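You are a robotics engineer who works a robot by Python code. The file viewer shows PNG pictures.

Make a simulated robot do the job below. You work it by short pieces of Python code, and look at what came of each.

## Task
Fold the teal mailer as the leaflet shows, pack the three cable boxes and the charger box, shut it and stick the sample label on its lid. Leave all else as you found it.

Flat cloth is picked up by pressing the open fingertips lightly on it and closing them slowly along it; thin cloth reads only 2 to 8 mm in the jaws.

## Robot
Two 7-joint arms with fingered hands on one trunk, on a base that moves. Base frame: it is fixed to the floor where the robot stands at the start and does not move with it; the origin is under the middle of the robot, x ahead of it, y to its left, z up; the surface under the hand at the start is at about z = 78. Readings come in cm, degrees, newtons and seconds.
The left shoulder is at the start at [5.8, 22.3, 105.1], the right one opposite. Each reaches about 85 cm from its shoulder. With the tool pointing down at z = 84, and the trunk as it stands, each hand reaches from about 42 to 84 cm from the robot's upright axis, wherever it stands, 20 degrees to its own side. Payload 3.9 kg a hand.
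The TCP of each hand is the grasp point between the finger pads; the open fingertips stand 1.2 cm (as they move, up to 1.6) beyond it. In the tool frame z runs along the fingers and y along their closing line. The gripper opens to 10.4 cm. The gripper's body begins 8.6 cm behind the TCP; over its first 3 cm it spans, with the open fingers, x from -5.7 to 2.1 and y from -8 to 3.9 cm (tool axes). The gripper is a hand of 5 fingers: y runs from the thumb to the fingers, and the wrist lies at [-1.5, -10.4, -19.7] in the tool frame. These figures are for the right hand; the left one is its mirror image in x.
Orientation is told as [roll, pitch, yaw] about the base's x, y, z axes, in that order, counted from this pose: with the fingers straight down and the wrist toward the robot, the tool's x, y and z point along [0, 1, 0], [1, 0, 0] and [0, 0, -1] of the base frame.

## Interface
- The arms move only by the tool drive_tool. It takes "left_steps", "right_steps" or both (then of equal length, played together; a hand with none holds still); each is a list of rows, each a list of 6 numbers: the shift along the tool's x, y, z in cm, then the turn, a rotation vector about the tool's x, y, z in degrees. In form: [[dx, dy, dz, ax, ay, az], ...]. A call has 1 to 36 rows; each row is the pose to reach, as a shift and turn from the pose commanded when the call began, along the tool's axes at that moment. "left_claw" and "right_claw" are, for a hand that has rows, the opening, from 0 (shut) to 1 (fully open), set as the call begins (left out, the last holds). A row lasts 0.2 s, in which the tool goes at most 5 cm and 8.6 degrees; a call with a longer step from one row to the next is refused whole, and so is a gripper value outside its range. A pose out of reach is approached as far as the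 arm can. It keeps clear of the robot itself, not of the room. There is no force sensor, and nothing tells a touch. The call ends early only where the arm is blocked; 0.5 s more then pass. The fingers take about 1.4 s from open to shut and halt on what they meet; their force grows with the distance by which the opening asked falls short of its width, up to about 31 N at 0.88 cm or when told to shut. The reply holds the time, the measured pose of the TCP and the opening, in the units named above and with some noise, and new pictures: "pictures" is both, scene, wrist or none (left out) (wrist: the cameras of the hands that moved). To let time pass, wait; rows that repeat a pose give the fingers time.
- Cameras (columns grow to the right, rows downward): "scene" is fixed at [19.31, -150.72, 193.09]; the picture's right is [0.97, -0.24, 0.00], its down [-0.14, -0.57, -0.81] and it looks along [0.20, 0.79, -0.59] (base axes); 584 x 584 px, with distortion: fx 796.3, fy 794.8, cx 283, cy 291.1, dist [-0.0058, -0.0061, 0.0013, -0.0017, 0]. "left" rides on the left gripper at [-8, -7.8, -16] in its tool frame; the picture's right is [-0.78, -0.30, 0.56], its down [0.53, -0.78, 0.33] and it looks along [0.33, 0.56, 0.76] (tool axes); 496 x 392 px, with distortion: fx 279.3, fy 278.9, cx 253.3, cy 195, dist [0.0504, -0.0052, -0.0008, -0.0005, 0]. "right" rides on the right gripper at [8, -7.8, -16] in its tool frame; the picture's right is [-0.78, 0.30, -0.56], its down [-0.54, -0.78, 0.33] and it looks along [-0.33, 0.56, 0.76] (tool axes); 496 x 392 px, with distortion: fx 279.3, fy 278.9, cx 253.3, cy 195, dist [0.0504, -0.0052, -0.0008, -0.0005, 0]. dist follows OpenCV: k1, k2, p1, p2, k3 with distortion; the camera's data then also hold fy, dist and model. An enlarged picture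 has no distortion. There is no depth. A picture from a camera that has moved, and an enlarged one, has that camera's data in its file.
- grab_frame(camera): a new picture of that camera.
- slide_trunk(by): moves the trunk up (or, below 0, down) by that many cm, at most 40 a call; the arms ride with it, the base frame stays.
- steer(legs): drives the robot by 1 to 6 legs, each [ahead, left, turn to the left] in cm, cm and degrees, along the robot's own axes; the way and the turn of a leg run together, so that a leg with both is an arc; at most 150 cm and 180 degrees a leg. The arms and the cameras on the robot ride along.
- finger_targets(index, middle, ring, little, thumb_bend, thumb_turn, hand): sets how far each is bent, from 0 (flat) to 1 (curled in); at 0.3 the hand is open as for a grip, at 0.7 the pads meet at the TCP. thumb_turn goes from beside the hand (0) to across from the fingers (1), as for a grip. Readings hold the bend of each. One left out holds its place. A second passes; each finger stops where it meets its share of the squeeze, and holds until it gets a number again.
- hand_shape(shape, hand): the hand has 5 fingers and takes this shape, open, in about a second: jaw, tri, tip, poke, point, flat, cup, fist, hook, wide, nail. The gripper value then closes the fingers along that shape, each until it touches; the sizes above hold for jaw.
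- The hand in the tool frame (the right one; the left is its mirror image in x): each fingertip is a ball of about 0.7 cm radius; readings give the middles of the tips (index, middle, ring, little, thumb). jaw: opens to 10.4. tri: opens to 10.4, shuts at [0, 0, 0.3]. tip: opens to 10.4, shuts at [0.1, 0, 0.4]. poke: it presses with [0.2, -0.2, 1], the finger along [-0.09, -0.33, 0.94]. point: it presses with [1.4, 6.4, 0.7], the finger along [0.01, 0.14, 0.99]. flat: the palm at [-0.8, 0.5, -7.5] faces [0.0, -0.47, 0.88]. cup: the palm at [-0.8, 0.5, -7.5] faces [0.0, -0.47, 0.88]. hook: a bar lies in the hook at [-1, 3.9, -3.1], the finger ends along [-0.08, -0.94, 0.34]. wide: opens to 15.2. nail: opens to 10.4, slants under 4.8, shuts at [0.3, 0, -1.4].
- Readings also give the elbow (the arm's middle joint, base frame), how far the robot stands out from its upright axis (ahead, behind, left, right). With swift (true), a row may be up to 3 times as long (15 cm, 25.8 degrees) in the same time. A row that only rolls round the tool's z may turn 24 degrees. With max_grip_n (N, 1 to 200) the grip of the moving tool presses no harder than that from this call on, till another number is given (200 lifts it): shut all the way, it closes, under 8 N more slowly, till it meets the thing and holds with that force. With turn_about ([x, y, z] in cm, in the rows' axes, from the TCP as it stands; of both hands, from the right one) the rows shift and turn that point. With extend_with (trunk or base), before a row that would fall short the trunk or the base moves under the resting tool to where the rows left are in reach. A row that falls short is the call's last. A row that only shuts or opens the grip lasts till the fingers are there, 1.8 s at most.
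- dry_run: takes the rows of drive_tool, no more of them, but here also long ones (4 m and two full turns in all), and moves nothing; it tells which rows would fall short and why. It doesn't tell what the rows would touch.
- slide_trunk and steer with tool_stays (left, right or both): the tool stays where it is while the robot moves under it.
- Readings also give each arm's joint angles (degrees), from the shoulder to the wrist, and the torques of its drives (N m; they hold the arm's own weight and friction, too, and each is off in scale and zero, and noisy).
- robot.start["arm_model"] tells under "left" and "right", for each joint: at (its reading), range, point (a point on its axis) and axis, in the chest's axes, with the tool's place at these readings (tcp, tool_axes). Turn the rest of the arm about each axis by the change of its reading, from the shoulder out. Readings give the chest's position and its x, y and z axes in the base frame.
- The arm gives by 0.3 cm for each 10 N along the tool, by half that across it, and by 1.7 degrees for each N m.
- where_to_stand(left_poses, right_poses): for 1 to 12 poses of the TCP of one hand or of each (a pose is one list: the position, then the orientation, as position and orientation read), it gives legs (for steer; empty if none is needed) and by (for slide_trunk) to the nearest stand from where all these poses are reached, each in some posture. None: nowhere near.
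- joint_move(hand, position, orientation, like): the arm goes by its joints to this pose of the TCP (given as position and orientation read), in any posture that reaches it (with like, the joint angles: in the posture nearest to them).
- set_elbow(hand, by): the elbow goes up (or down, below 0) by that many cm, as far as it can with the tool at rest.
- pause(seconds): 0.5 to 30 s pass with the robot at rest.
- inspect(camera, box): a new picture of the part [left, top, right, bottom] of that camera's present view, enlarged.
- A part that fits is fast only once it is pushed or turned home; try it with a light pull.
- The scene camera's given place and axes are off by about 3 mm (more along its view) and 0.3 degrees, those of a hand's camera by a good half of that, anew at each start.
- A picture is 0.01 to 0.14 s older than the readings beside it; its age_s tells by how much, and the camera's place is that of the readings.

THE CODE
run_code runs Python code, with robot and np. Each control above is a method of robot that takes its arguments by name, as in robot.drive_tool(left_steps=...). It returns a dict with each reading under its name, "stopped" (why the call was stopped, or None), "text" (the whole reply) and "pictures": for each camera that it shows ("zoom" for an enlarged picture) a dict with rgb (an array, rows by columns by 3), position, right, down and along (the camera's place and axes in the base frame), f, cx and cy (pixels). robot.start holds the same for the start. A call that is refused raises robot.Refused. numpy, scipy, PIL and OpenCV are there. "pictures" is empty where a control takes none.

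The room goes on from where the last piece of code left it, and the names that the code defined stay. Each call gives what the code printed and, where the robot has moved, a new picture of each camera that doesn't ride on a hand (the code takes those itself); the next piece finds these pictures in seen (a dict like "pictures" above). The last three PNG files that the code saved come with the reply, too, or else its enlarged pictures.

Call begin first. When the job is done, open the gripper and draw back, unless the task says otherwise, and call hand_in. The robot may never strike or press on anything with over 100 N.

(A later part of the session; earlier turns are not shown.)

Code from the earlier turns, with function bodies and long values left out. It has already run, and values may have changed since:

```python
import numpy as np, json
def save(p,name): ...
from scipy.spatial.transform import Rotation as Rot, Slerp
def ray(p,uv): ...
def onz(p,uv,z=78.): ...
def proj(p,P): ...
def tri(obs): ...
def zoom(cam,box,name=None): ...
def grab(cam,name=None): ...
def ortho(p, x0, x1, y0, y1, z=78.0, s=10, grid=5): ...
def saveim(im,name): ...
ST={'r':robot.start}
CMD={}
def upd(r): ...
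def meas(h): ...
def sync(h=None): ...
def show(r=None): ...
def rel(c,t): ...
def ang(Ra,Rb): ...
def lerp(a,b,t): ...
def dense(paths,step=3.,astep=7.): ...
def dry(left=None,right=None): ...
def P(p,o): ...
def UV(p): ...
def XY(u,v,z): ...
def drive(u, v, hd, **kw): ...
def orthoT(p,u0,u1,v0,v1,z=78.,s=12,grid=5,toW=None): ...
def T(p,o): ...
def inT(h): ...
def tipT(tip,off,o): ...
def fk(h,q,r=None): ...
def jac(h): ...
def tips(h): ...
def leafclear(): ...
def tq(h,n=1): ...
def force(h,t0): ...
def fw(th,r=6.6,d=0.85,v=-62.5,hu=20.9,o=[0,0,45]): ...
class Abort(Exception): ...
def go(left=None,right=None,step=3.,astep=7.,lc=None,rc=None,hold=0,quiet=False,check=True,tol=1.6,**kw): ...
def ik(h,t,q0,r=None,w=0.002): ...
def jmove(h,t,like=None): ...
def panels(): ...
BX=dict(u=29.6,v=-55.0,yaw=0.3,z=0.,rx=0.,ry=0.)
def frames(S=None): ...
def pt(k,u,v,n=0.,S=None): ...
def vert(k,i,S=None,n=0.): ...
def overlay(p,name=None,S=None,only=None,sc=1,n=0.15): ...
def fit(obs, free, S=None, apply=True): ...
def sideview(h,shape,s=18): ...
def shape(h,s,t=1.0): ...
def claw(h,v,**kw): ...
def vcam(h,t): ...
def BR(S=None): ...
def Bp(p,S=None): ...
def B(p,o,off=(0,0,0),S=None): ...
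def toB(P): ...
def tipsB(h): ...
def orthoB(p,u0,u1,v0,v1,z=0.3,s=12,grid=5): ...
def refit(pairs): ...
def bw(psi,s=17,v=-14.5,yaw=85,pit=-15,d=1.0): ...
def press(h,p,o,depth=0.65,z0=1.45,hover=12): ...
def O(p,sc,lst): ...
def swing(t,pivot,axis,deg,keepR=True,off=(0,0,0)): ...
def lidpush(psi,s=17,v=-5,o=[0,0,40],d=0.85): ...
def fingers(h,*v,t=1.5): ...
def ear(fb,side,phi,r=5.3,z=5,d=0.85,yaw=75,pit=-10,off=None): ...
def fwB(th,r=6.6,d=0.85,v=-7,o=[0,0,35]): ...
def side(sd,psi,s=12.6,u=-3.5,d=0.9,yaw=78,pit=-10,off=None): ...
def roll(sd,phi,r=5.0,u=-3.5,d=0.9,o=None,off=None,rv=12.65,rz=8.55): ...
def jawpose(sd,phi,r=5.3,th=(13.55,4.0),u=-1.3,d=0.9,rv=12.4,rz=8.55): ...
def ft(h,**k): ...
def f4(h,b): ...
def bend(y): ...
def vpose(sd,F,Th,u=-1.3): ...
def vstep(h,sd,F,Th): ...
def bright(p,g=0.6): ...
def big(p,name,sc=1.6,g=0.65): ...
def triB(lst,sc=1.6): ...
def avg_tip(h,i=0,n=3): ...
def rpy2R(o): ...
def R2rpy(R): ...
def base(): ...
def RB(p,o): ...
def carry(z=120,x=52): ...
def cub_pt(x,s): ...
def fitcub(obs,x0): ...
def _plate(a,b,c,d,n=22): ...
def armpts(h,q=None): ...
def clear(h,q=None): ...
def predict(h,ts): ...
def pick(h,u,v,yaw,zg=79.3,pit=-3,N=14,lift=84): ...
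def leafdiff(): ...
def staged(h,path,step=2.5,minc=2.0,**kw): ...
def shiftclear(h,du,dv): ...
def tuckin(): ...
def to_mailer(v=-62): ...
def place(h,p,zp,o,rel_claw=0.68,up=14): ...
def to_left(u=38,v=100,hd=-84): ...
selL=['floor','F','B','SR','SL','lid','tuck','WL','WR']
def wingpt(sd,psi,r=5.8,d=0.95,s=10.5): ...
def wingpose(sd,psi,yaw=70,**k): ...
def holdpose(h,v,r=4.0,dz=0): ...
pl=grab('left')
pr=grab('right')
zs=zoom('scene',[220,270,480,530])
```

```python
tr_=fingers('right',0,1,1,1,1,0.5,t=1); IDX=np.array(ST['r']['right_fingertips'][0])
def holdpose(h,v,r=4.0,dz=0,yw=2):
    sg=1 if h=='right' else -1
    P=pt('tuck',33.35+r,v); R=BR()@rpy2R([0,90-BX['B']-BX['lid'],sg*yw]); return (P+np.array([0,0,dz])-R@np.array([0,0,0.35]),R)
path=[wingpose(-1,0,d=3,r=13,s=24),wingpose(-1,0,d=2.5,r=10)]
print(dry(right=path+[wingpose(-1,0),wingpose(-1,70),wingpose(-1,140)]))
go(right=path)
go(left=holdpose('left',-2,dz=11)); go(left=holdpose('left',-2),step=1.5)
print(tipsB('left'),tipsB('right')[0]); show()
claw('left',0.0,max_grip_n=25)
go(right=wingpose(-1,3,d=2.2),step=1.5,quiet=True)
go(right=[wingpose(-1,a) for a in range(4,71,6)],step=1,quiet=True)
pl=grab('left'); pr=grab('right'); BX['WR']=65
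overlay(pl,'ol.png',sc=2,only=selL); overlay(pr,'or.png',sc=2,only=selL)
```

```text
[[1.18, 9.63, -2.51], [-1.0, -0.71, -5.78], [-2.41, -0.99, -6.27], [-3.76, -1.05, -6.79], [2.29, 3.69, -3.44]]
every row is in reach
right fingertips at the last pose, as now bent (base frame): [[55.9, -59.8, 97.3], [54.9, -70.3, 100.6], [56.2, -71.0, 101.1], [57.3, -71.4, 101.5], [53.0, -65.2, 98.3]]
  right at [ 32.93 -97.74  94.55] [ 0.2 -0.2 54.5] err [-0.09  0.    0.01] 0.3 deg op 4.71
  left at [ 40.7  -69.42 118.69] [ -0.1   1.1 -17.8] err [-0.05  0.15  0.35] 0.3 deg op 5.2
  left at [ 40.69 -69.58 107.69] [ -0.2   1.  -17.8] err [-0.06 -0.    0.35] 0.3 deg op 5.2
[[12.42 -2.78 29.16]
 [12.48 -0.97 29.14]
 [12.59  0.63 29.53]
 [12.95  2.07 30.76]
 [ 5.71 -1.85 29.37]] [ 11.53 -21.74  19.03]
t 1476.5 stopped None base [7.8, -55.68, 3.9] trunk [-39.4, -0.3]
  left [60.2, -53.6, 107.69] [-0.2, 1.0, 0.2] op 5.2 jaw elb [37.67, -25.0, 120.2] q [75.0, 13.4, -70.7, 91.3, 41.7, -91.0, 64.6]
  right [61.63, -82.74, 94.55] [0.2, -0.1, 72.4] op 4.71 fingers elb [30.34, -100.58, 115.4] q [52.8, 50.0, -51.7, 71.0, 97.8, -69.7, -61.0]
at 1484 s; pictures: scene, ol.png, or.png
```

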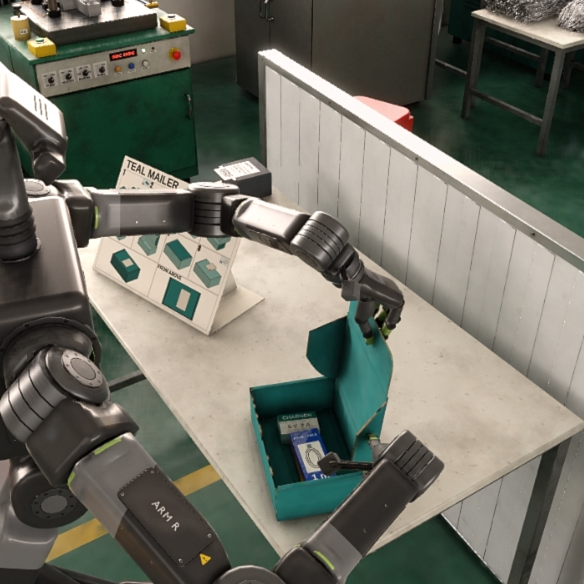

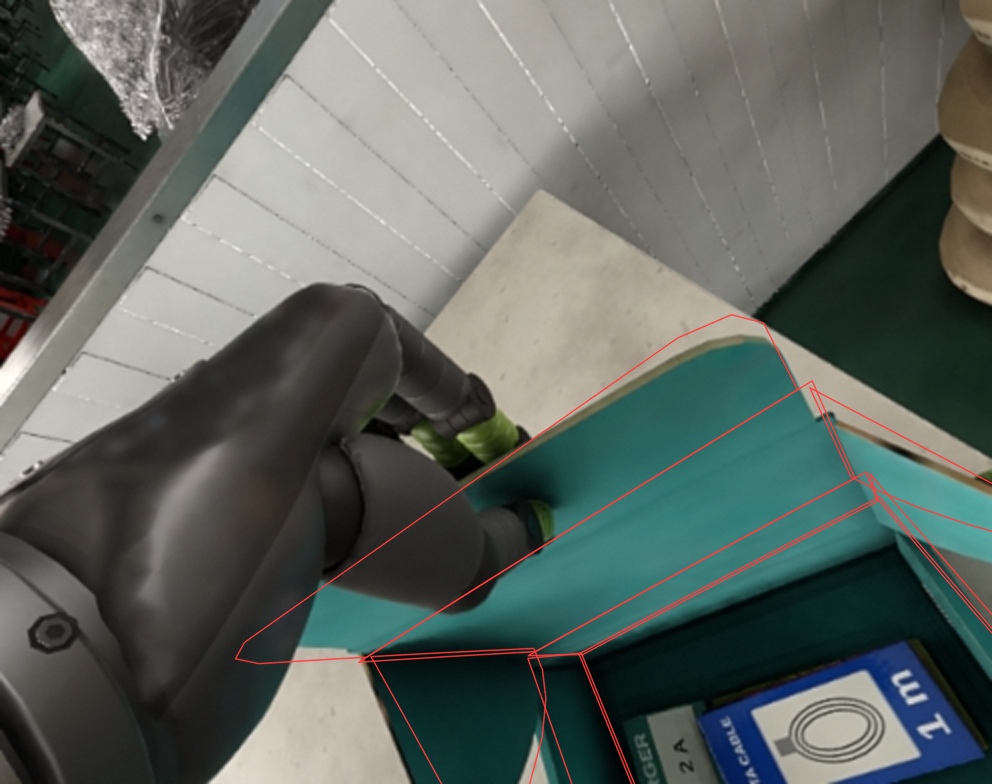

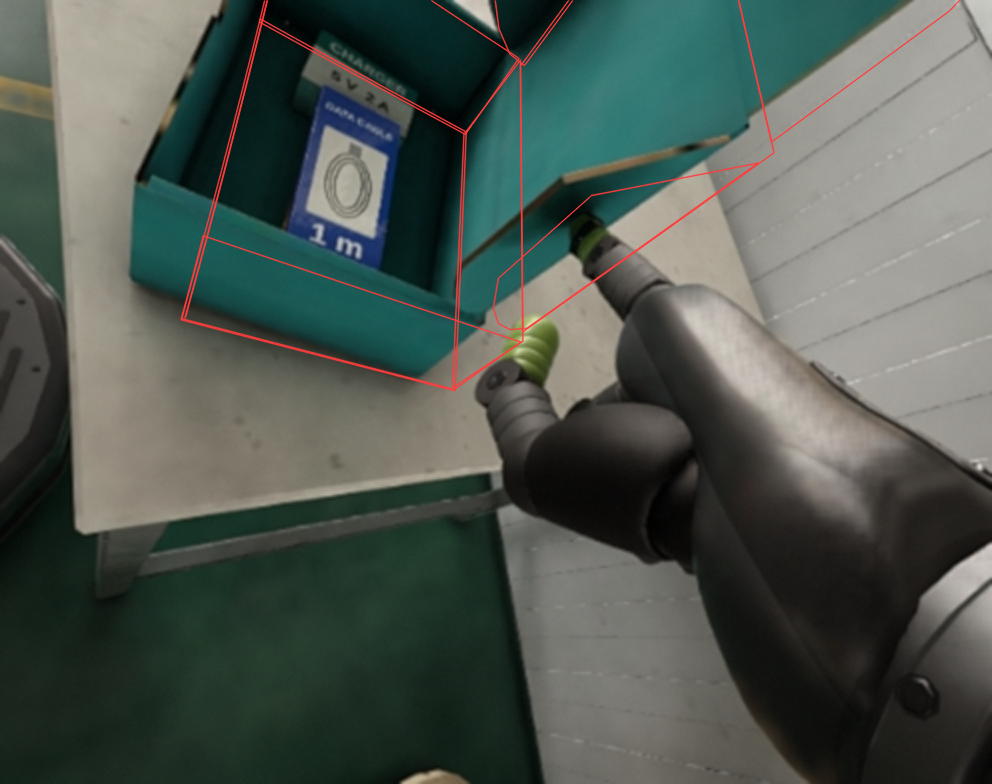

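```python
fit(O(pr,2,[((136,183),'SR',1),((131,277),'SR',0),((417,376),'SR',3),((484,322),'SR',2),((748,127),'lid',1),((563,177),'WR',5),((463,263),'WR',4),((517,60),'SL',2)])+O(pl,2,[((834,415),'lid',1),((365,655),'lid',2)]),['u','v','yaw','lid','WR'])
print([UV(vert('floor',i)) for i in range(4)],tipsB('right')[0])
a0=BX['WR']
go(right=[wingpose(-1,a) for a in np.arange(a0+3,115,6)],step=1,quiet=True)
pl=grab('left'); pr=grab('right'); BX['WR']=110
overlay(pl,'ol.png',sc=2,only=selL); overlay(pr,'or.png',sc=2,only=selL)
```

```text
{'u': 31.23, 'v': -63.92, 'yaw': -20.86, 'lid': -2.38, 'WR': 56.29} res cm [ 0.29 -0.19  0.08 -0.04  0.18  0.15 -0.1   0.27 -0.09  0.26 -0.08  0.02 -0.07  0.04 -0.29 -0.51  0.37  0.1  -0.4  -0.26]
[array([ 18.73, -72.7 ,  78.2 ]), array([ 27.74, -49.05,  78.2 ]), array([ 43.72, -55.14,  78.2 ]), array([ 34.71, -78.78,  78.2 ])] [  7.   -14.59  19.95]
at 1488 s; pictures: scene, ol.png, or.png
```

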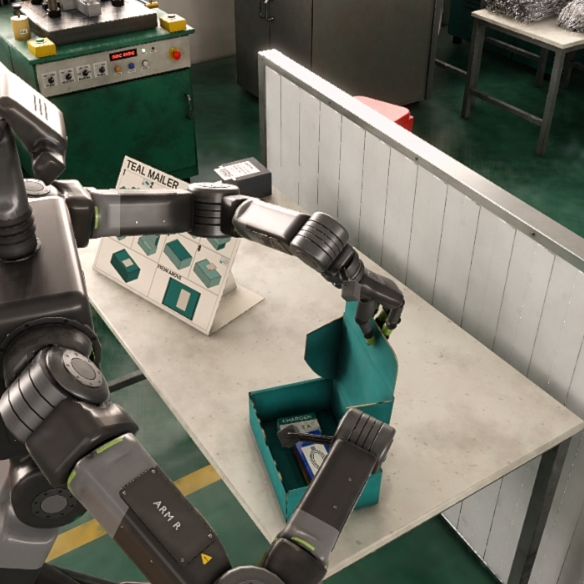

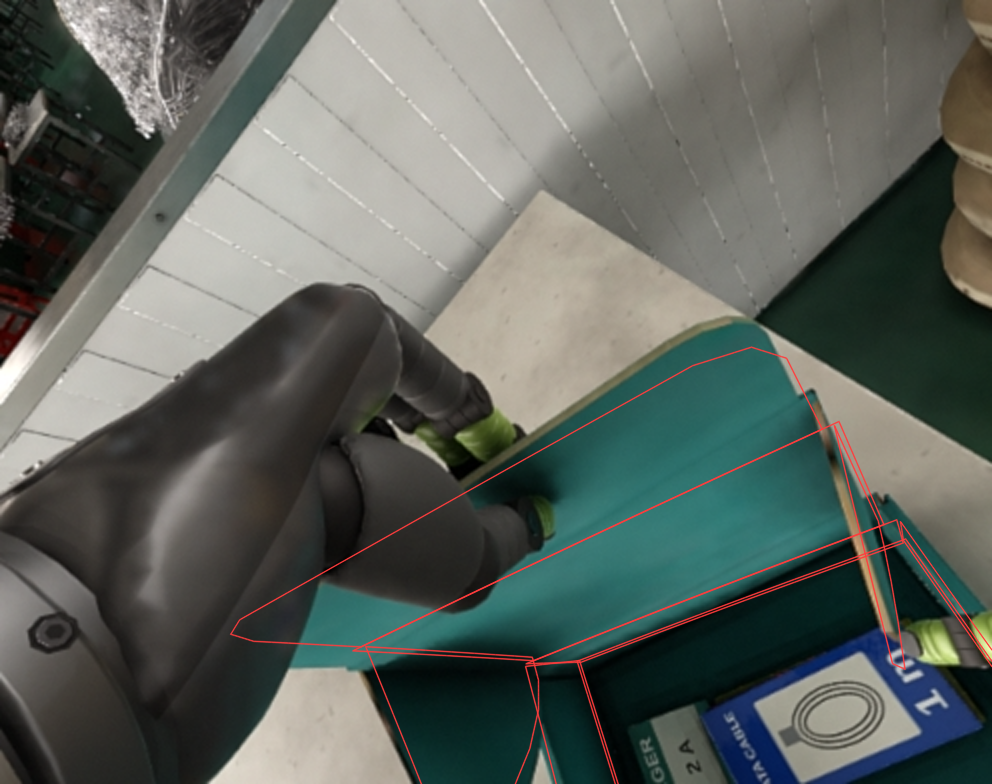

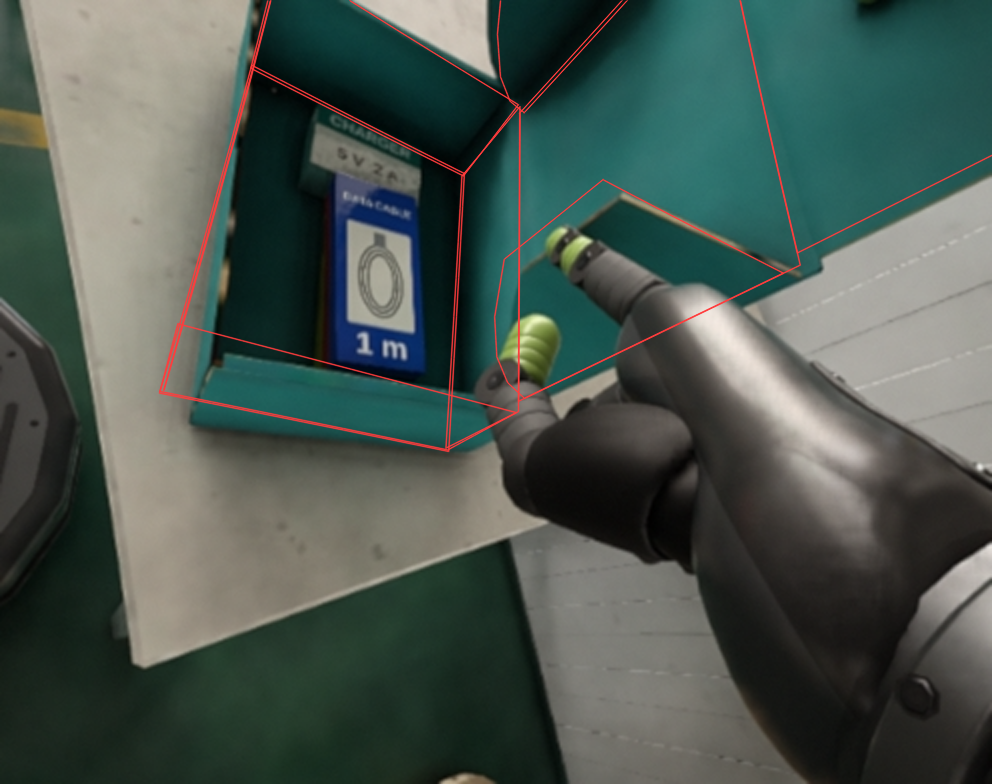

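```python
fit(O(pr,2,[((209,367),'SR',1),((191,423),'SR',0),((462,452),'SR',3),((820,269),'lid',1),((621,194),'WR',5),((523,272),'WR',4),((514,100),'SL',2)])+O(pl,2,[((812,391),'lid',1),((358,670),'lid',2),((893,637),'WR',5),((884,494),'SR',2)]),['u','v','yaw','lid','WR'])
print(tipsB('right')[0],toB(wingpt(-1,BX['WR'])))
a0=BX['WR']
go(right=[wingpose(-1,a,r=r_) for a,r_ in zip(np.linspace(a0+3,134,6),np.linspace(6.4,5.7,6))],step=1,quiet=True)
pl=grab('left'); pr=grab('right'); BX['WR']=133
overlay(pl,'ol.png',sc=2,only=selL); overlay(pr,'or.png',sc=2,only=selL)
```

```text
{'u': 31.4, 'v': -64.78, 'yaw': -16.11, 'lid': -1.06, 'WR': 110.49} res cm [ 0.1  -0.19 -0.3  -0.08  0.28  0.09 -0.18  0.13 -0.08  0.28 -0.07  0.23 -0.23  0.08  0.25  0.24 -0.21  0.04 -0.24 -0.36 -0.12  0.13]
[ 2.04 -9.77 19.35] [  3.65 -10.61  19.34]
at 1490 s; pictures: scene, ol.png, or.png
```

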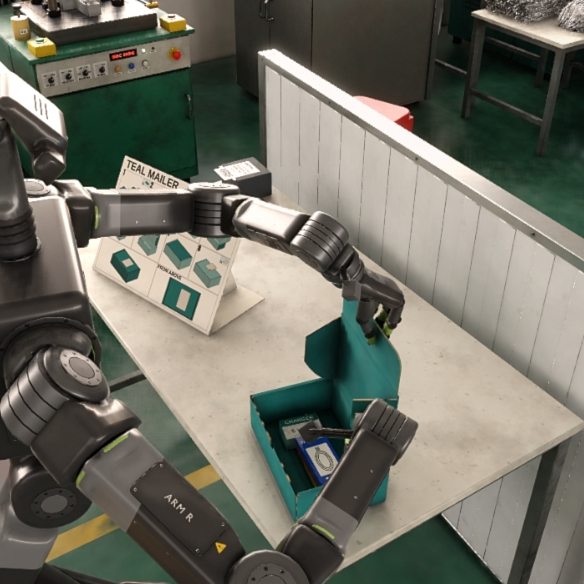

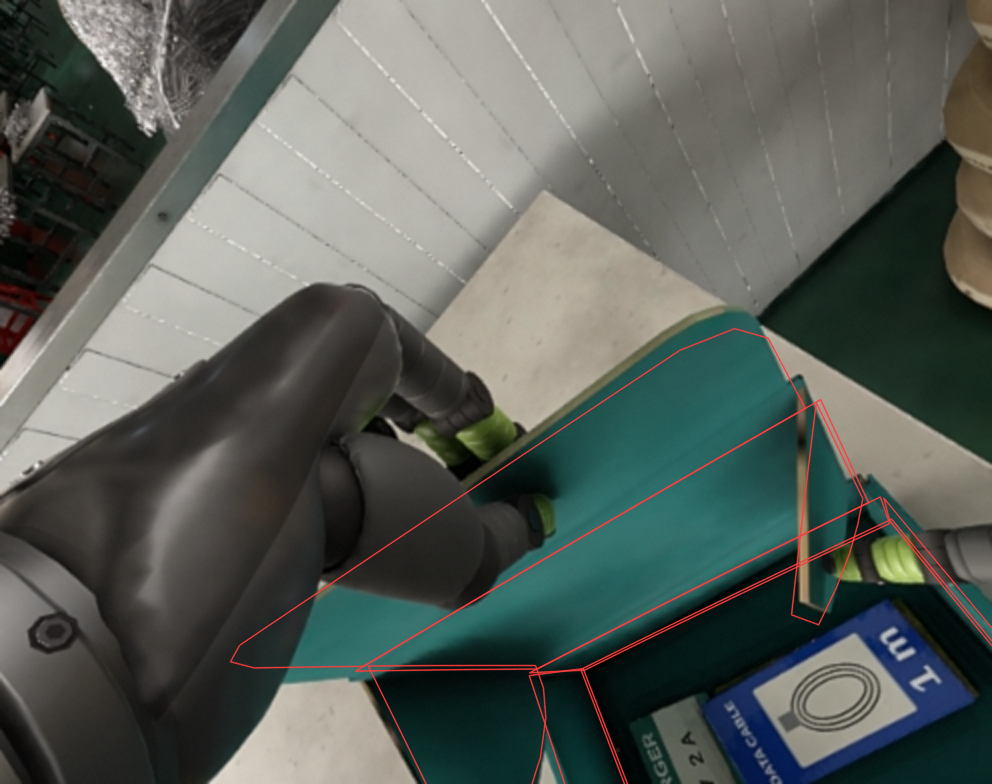

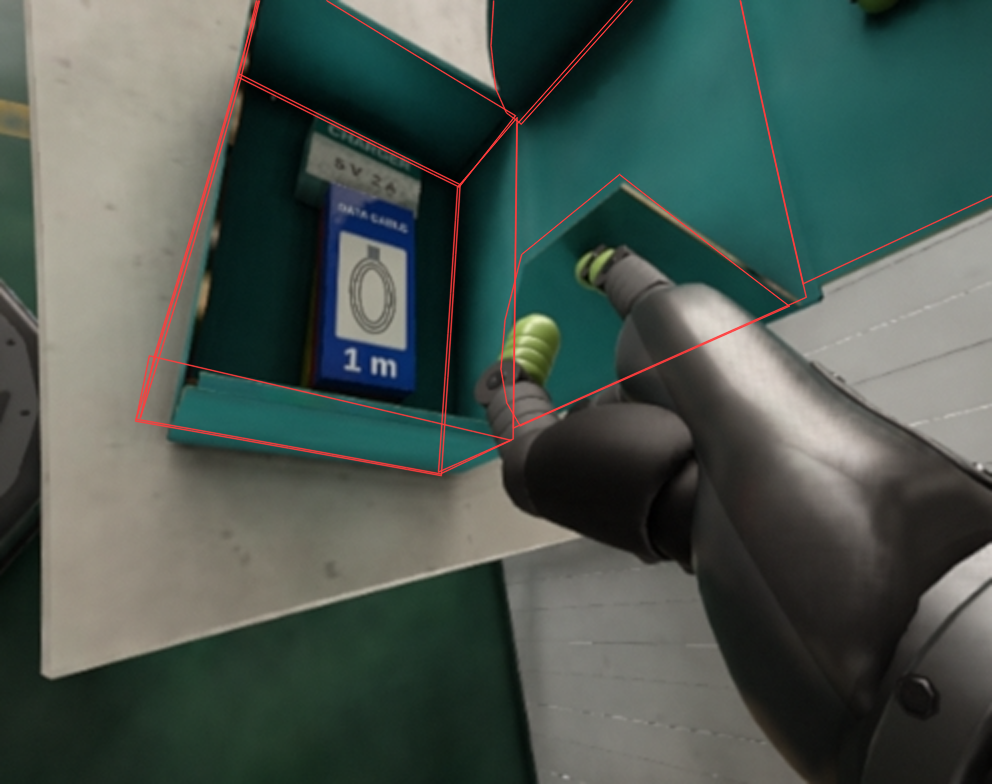

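```python
fit(O(pr,2,[((184,387),'SR',1),((168,438),'SR',0),((455,473),'SR',3),((822,297),'lid',1),((620,184),'WR',5),((521,264),'WR',4),((512,112),'SL',2)])+O(pl,2,[((799,376),'lid',1),((357,680),'lid',2),((803,601),'WR',5),((826,611),'WR',4),((869,475),'SR',2)]),['u','v','yaw','lid','WR'])
tb=tipsB('right')[0]; print(tb,toB(wingpt(-1,BX['WR'])))
a0=BX['WR']
go(right=[wingpose(-1,a) for a in np.linspace(a0+4,138,3)],step=1,quiet=True)
pl=grab('left'); BX['WR']=136; overlay(pl,'ol0.png',sc=2,only=selL)
go(right=[wingpose(-1,a) for a in range(132,72,-6)],step=1,quiet=True)
pl=grab('left'); pr=grab('right'); BX['WR']=94
overlay(pl,'ol.png',sc=2,only=selL); overlay(pr,'or.png',sc=2,only=selL)
```

```text
{'u': 31.87, 'v': -65.3, 'yaw': -12.81, 'lid': 0.29, 'WR': 128.09} res cm [-0.07 -0.18 -0.36  0.1   0.14  0.1  -0.1   0.13  0.14  0.3   0.28  0.27  0.11  0.1   0.02  0.28 -0.14  0.16 -0.01 -0.05  0.   -0.11 -0.32  0.27]
[ 4.05 -8.57 19.28] [ 4.01 -8.92 19.19]
at 1494 s; pictures: scene, ol0.png, ol.png, or.png
```

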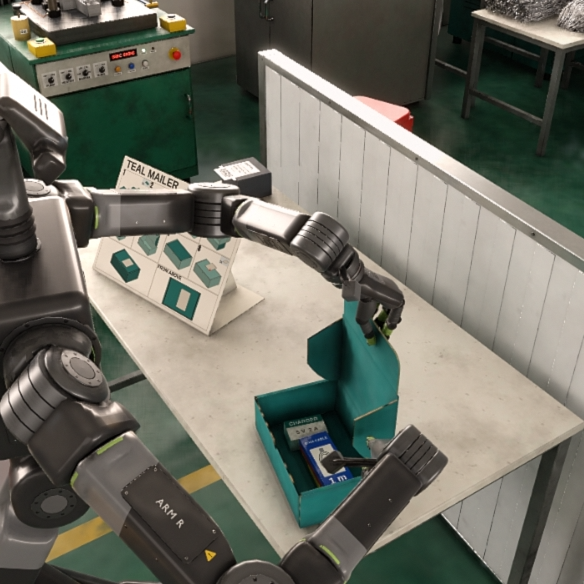

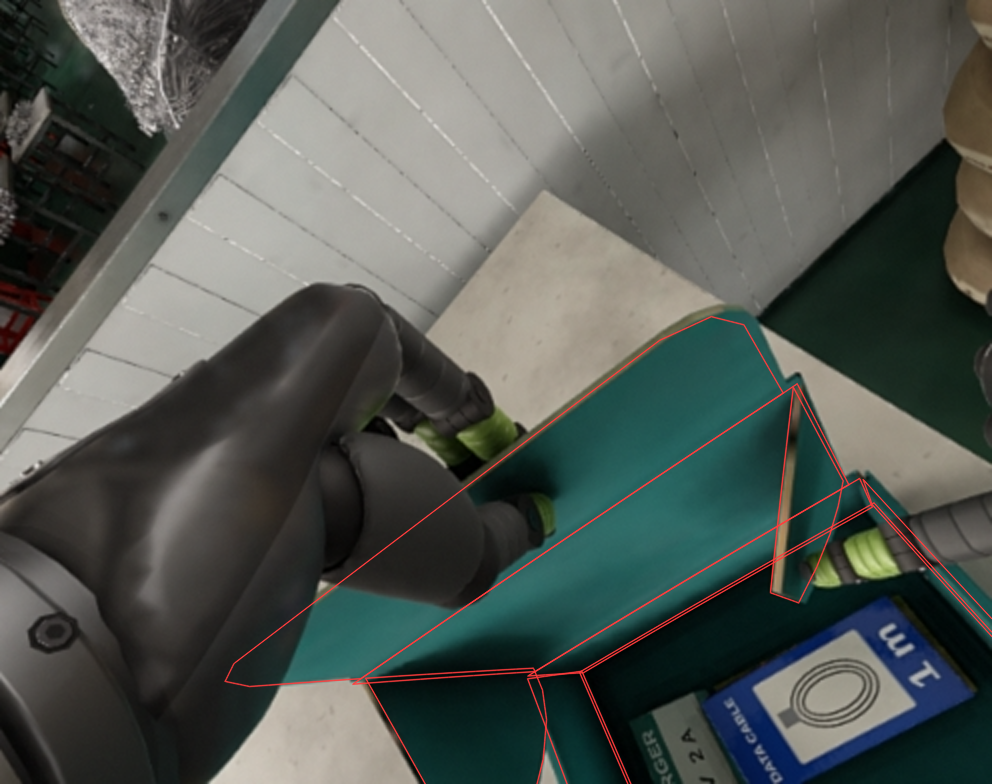

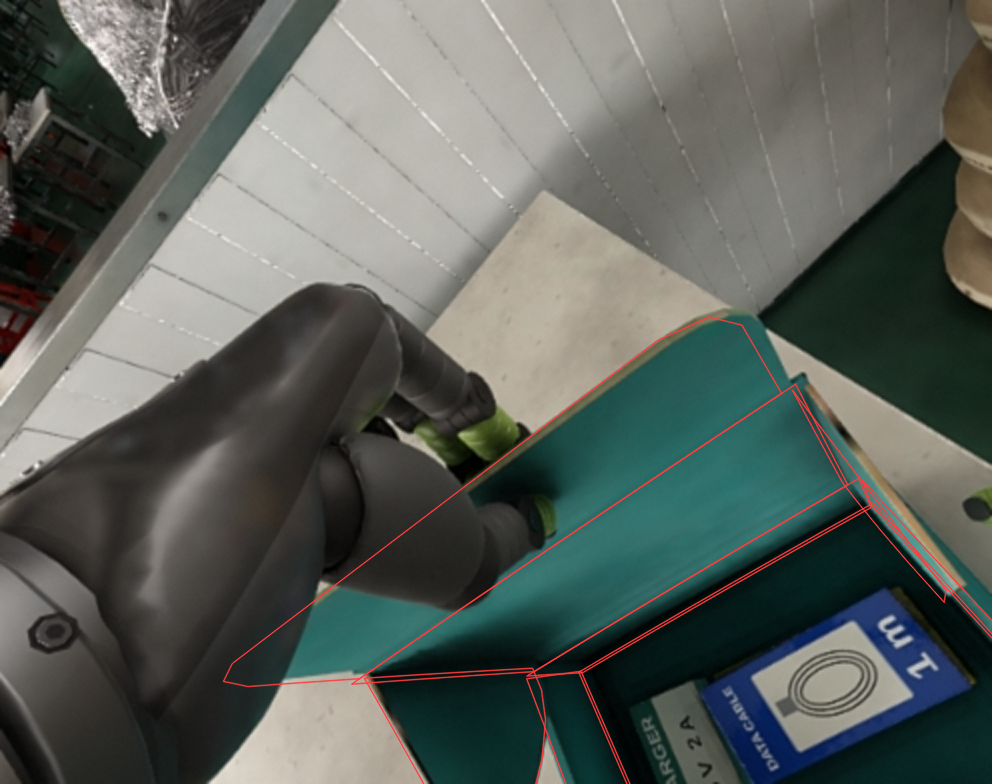

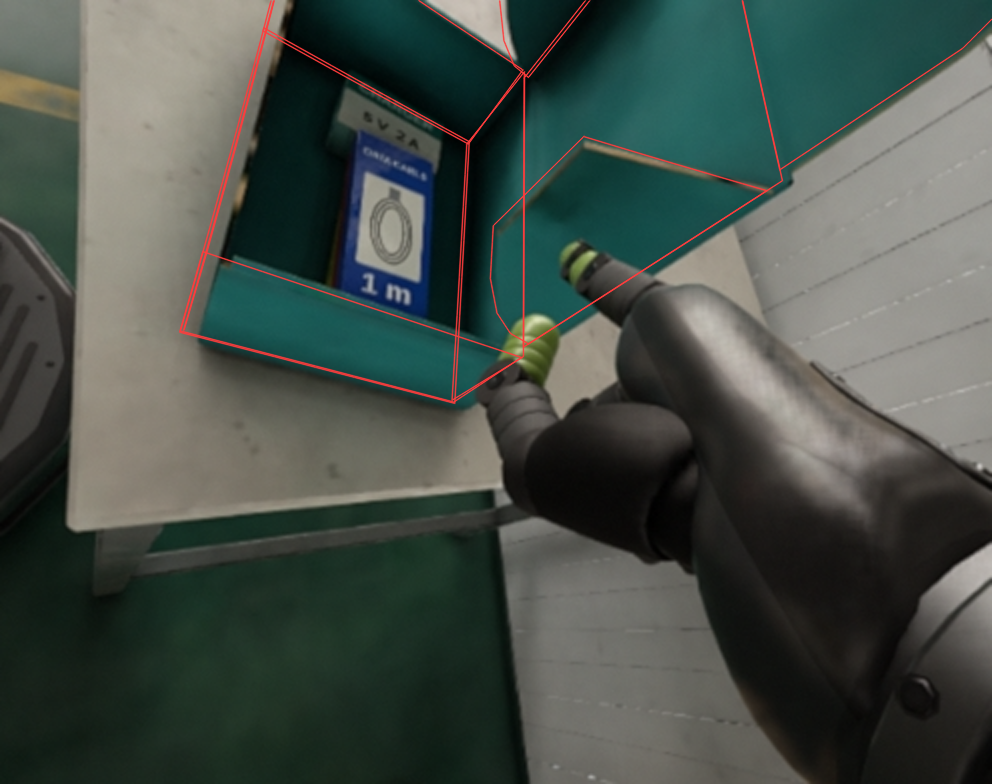

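```python
fit(O(pr,2,[((220,262),'SR',1),((200,339),'SR',0),((466,406),'SR',3),((792,182),'lid',1),((588,143),'WR',5),((498,233),'WR',4),((524,69),'SL',2)])+O(pl,2,[((803,374),'lid',1),((358,675),'lid',2),((961,587),'WR',5),((947,597),'WR',4)]),['u','v','yaw','lid','WR'])
if BX['WR']<93:
    tgt=138+(94.5-BX['WR'])*1.0
    go(right=[wingpose(-1,a) for a in list(range(80,137,6))+[tgt]],step=1,quiet=True)
    go(right=[wingpose(-1,a) for a in range(136,72,-6)],step=1,quiet=True)
pl=grab('left'); pr=grab('right'); BX['WR']=94
overlay(pl,'ol.png',sc=2,only=selL); overlay(pr,'or.png',sc=2,only=selL)
```

```text
{'u': 32.33, 'v': -65.67, 'yaw': -12.46, 'lid': 2.16, 'WR': 93.17} res cm [-0.19 -0.   -0.58 -0.03 -0.39  0.   -0.36  0.13 -0.21  0.26 -0.07  0.2   0.29  0.49 -0.17  0.19 -0.21  0.46 -0.41 -0.3  -0.14 -0.41]
at 1494 s; pictures: ol.png, or.png
```

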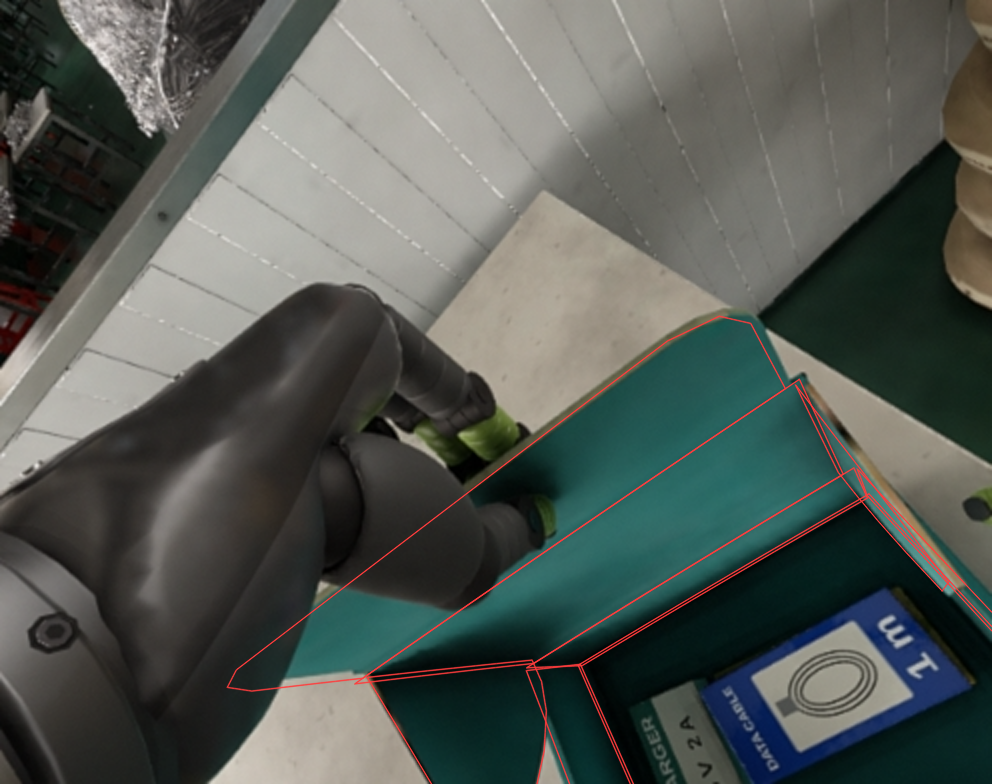

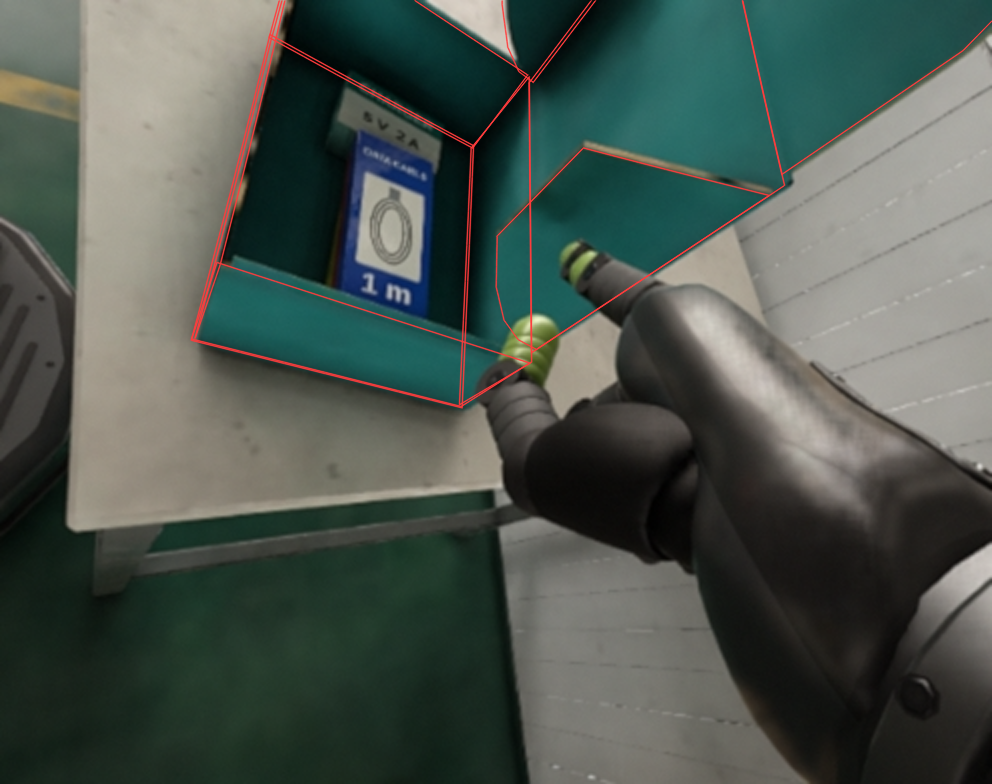

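```python
go(right=wingpose(-1,80,d=5),quiet=True)
go(right=B([2,-31,22],[0,-12,72]),quiet=True)
H0=CMD['left']; Pp0=H0[0]+H0[1]@np.array([0,0,0.35]); CR=pt('tuck',33.35,0); AXv=BR()@np.array([0,-1.,0])
print('pinch',toB(Pp0),'crease',toB(CR),tipsB('left'))
def tuckpose(phi,th):
    Rr=Rot.from_rotvec(AXv*np.radians(phi)).as_matrix(); R=Rot.from_rotvec(AXv*np.radians(th)).as_matrix()@H0[1]
    return (CR+Rr@(Pp0-CR)-R@np.array([0,0,0.35]),R)
PH=[(3,10),(10,20),(20,30),(30,38),(45,50),(60,60),(75,69),(90,77),(102,83)]
print([toB(tuckpose(*a)[0]).round(1) for a in PH])
print(dry(left=[tuckpose(*a) for a in PH])); predict('left',[tuckpose(*a) for a in PH[2::3]])
pr=grab('right'); overlay(pr,'or.png',sc=2,only=selL)
```

```text
pinch [ 9.06 -2.   28.94] crease [ 8.8   0.   24.94] [[ 9.18 -2.54 29.3 ]
 [ 9.35 -0.87 29.41]
 [ 9.22  0.73 29.76]
 [ 9.49  2.24 31.01]
 [ 8.1  -1.94 29.5 ]]
[array([ 8.8, -2. , 29.3]), array([ 8.2, -2. , 29.3]), array([ 7.5, -2. , 29.1]), array([ 6.8, -2. , 28.8]), array([ 5.9, -2. , 28.2]), array([ 5.2, -2. , 27.3]), array([ 4.7, -2. , 26.4]), array([ 4.5, -2. , 25.3]), array([ 4.5, -2. , 24.4])]
every row is in reach
left fingertips at the last pose, as now bent (base frame): [[56.1, -54.6, 103.0], [55.9, -52.9, 103.2], [55.4, -51.3, 103.2], [54.0, -49.9, 103.5], [55.7, -54.0, 101.9]]
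  pred left [ 69.  18. -84. 110.   5. -91.  81.] err 0.00 {'leaf': 23.0, 'wall': 37.3, 'disp': 73.0} elb [ 27.21 -33.2  116.94]
  pred left [  63.   16. -103.  109.  -37.  -98.   95.] err 0.00 {'leaf': 22.6, 'wall': 42.3, 'disp': 72.8} elb [ 25.5  -33.59 113.  ]
  pred left [  57.   11. -115.   90.  -62. -105.  107.] err 0.00 {'leaf': 24.0, 'wall': 45.2, 'disp': 74.9} elb [ 23.47 -36.2  109.71]
at 1496 s; pictures: scene, or.png
```

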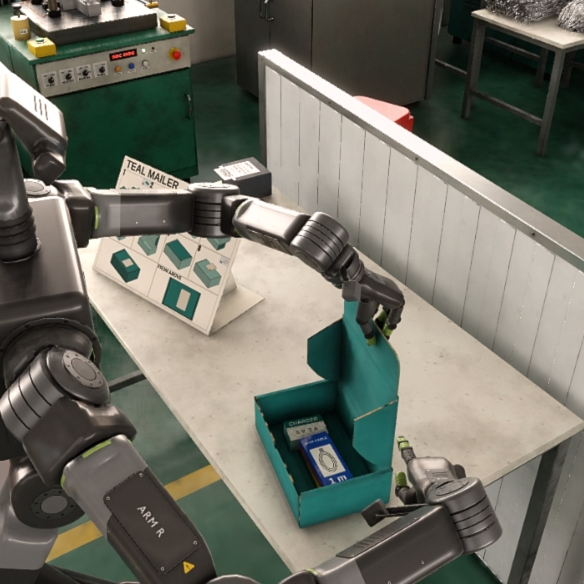

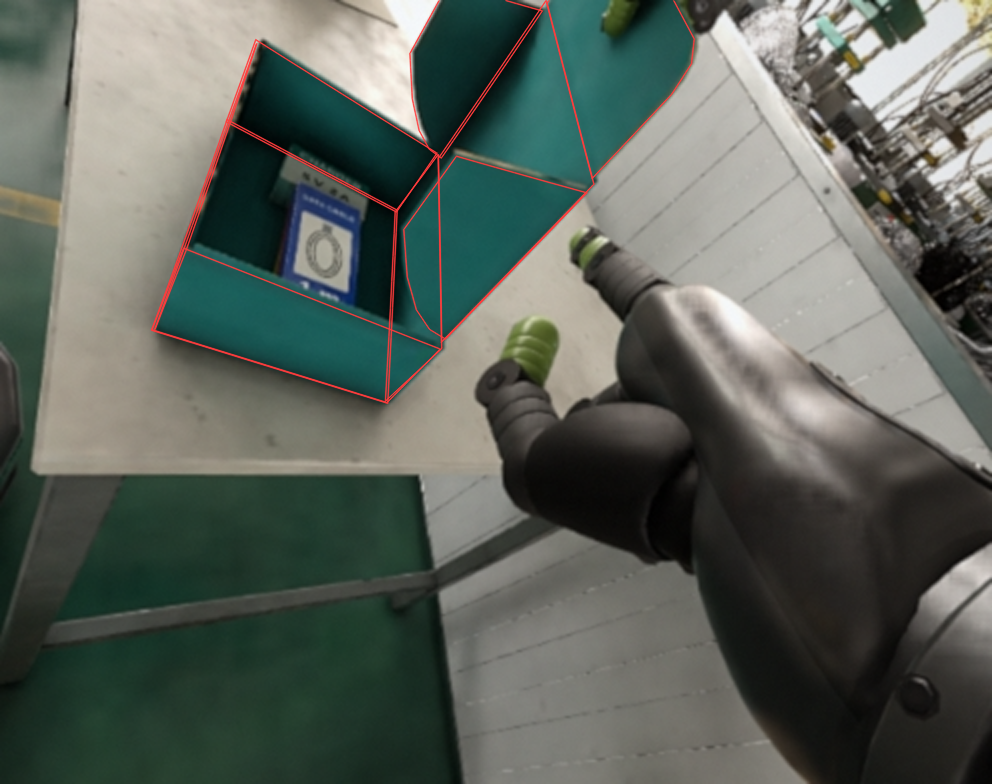

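```python
r=upd(robot.set_elbow(hand='left',by=-12)); print(r['left_joint angles'],UV(np.array(r['left_elbow'])),clear('left'))
e=meas('left')[0]-CMD['left'][0]; print(BR().T@e)
CR=pt('tuck',33.35,0)-e
print(dry(left=[tuckpose(*a) for a in PH])[:200])
go(left=[tuckpose(*a) for a in PH[:5]],step=0.5,astep=3,quiet=True); print(tipsB('left'),ST['r']['left_joint angles'])
pr=grab('right'); BX['tuck']=45; overlay(pr,'or.png',sc=2,only=selL)
zs=zoom('scene',[220,270,480,530]); overlay(zs,'oz.png',only=selL,sc=1.5)
```

```text
[50.7, -4.4, -36.0, 91.7, 7.4, -104.6, 35.0] [ 21.04 -43.58 108.84] {'leaf': 30.5, 'wall': 33.6, 'disp': 82.2}
[-0.11  0.11  0.4 ]
every row is in reach
left fingertips at the last pose, as now bent (base frame): [[55.9, -54.6, 102.4], [55.6, -53.0, 102.6], [55.1, -51.4, 102.7], [53.8, -50.0, 102.9], [55.5, -54.0, 101.3]]
[[ 5.91 -2.55 29.01]
 [ 5.99 -0.85 29.11]
 [ 5.64  0.86 29.23]
 [ 4.98  2.24 30.26]
 [ 4.95 -1.94 28.17]] [37.9, 14.2, -68.8, 113.7, -39.1, -80.9, 64.7]
at 1501 s; pictures: scene, or.png, oz.png
```

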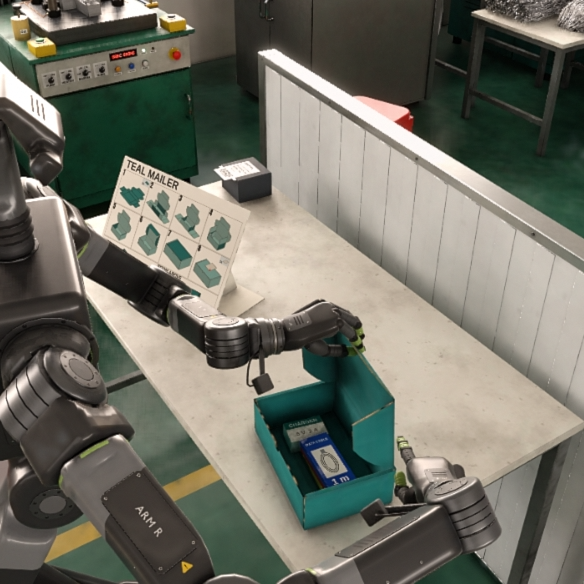

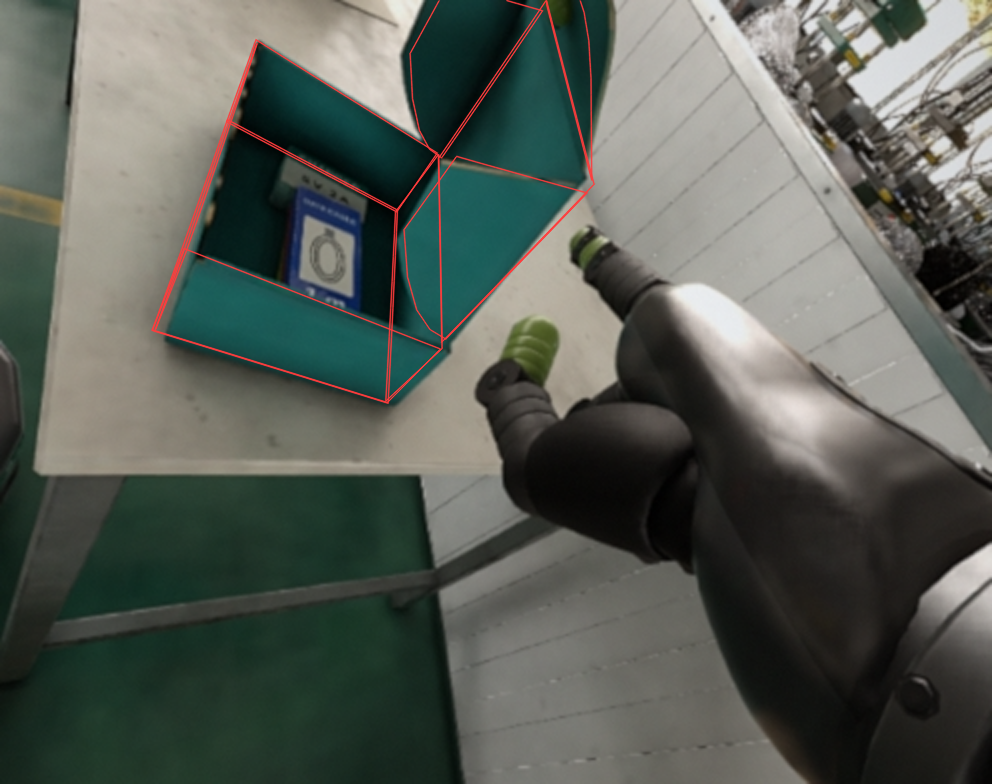

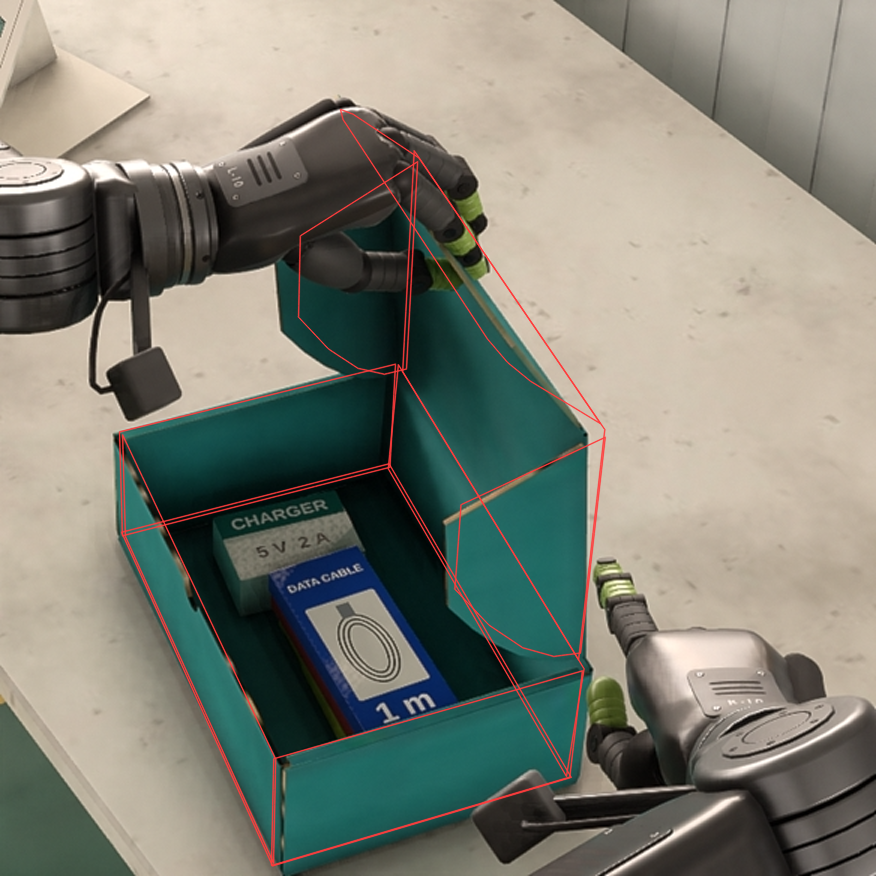

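```python
go(left=[tuckpose(*a) for a in PH[5:]],step=0.5,astep=3,quiet=True); print(tipsB('left'),ST['r']['left_joint angles'])
pr=grab('right'); BX['tuck']=98; overlay(pr,'or.png',sc=2,only=selL)
zs=zoom('scene',[220,270,480,530]); overlay(zs,'oz.png',only=selL,sc=1.5)
```

```text
[[ 4.44 -2.73 25.06]
 [ 4.45 -1.02 25.18]
 [ 4.01  0.55 25.07]
 [ 2.74  2.11 25.43]
 [ 4.1  -2.17 23.81]] [33.2, 14.6, -83.6, 90.2, -86.8, -81.0, 99.7]
at 1504 s; pictures: scene, or.png, oz.png
```

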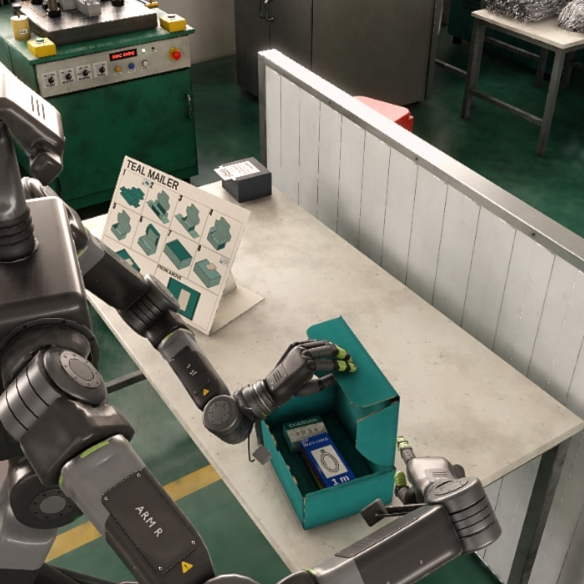

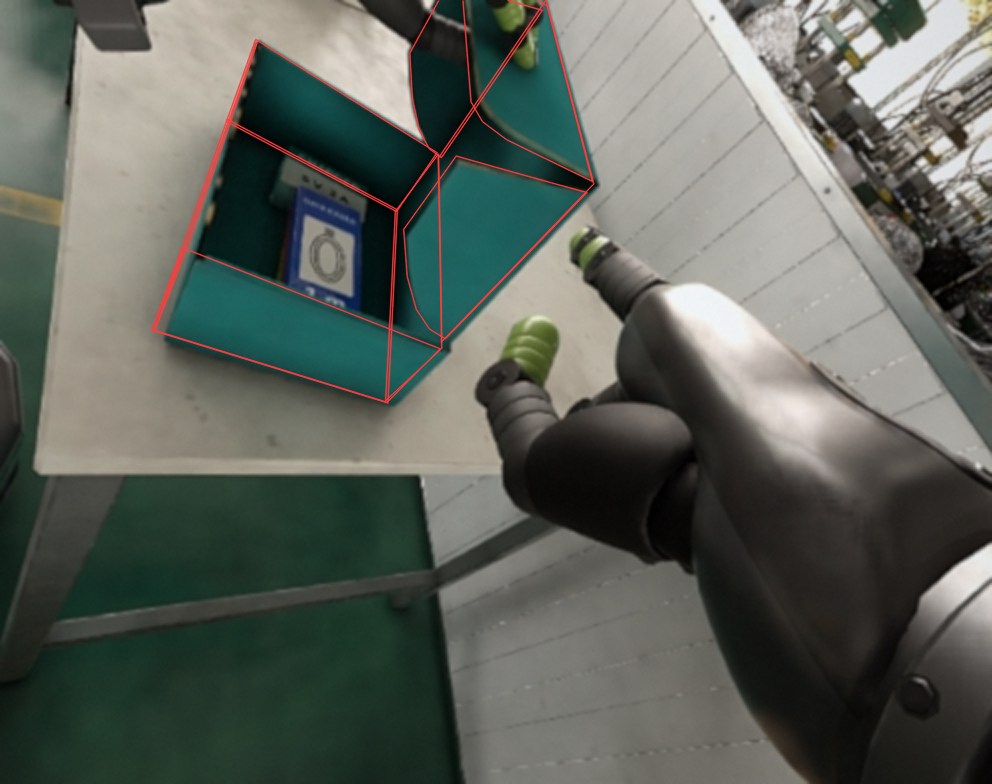

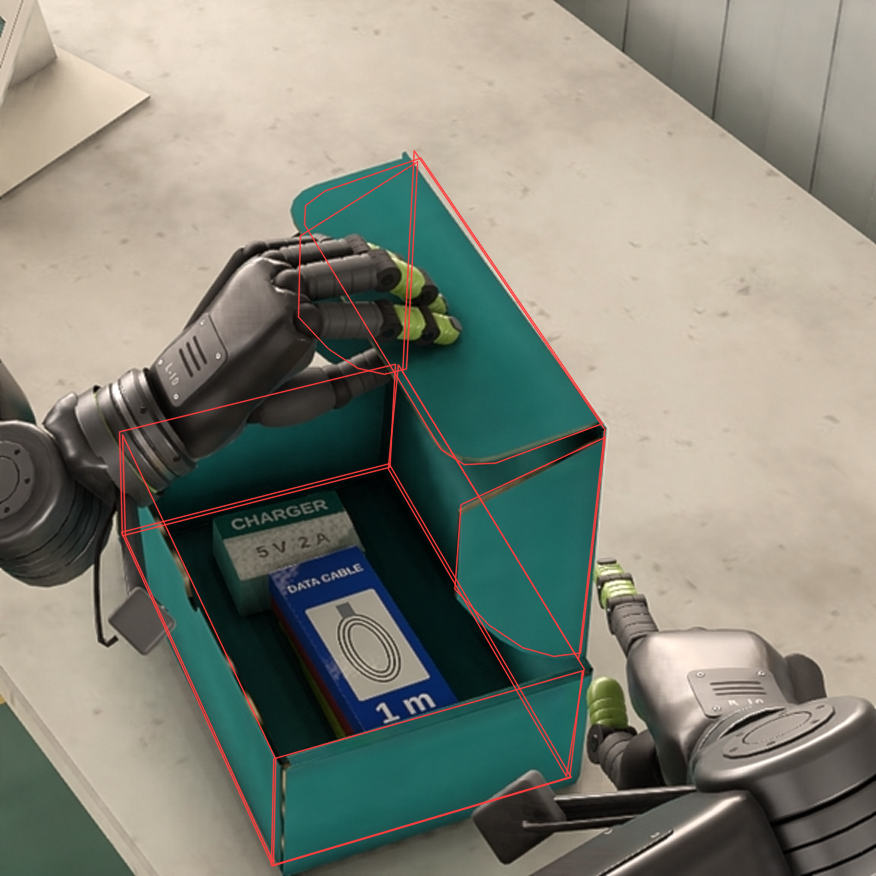

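```python
go(left=[tuckpose(90,76),tuckpose(77,66),tuckpose(66,57)],step=0.5,astep=3,quiet=True)
claw('left',0.45)
p_,R_=CMD['left']
go(left=(p_-R_[:,2]*8,R_),step=1.5,quiet=True)
go(left=B([-6,4,38],[0,-10,-5]),quiet=True)
pl=grab('left'); pr=grab('right'); BX['tuck']=55
zs=zoom('scene',[220,270,480,530])
overlay(pl,'ol.png',sc=2,only=selL); overlay(pr,'or.png',sc=2,only=selL); overlay(zs,'oz.png',only=selL,sc=1.5); show()
```

```text
Traceback (most recent call last):
  File "code193", line 5, in <module>
    go(left=B([-6,4,38],[0,-10,-5]),quiet=True)
    ~~^^^^^^^^^^^^^^^^^^^^^^^^^^^^^^^^^^^^^^^^^
  File "code21", line 14, in go
    if 'fall short' in tx: raise Abort(tx[:500])
                           ^^^^^^^^^^^^^^^^^^^^^
Abort: left hand would fall short: row 6, 7 (row 6: the arm would meet the robot's body; short by 1.2 cm and 5.0 degrees; another posture of the arm reaches the last pose; with extend_with the robot looks for a place from which the rows are in reach)
left fingertips at the last pose, as now bent (base frame): [[47.7, -49.6, 116.6], [47.7, -47.9, 116.6], [47.7, -46.2, 117.0], [47.6, -44.8, 118.2], [41.6, -49.0, 115.6]]
at 1510 s; pictures: scene
```

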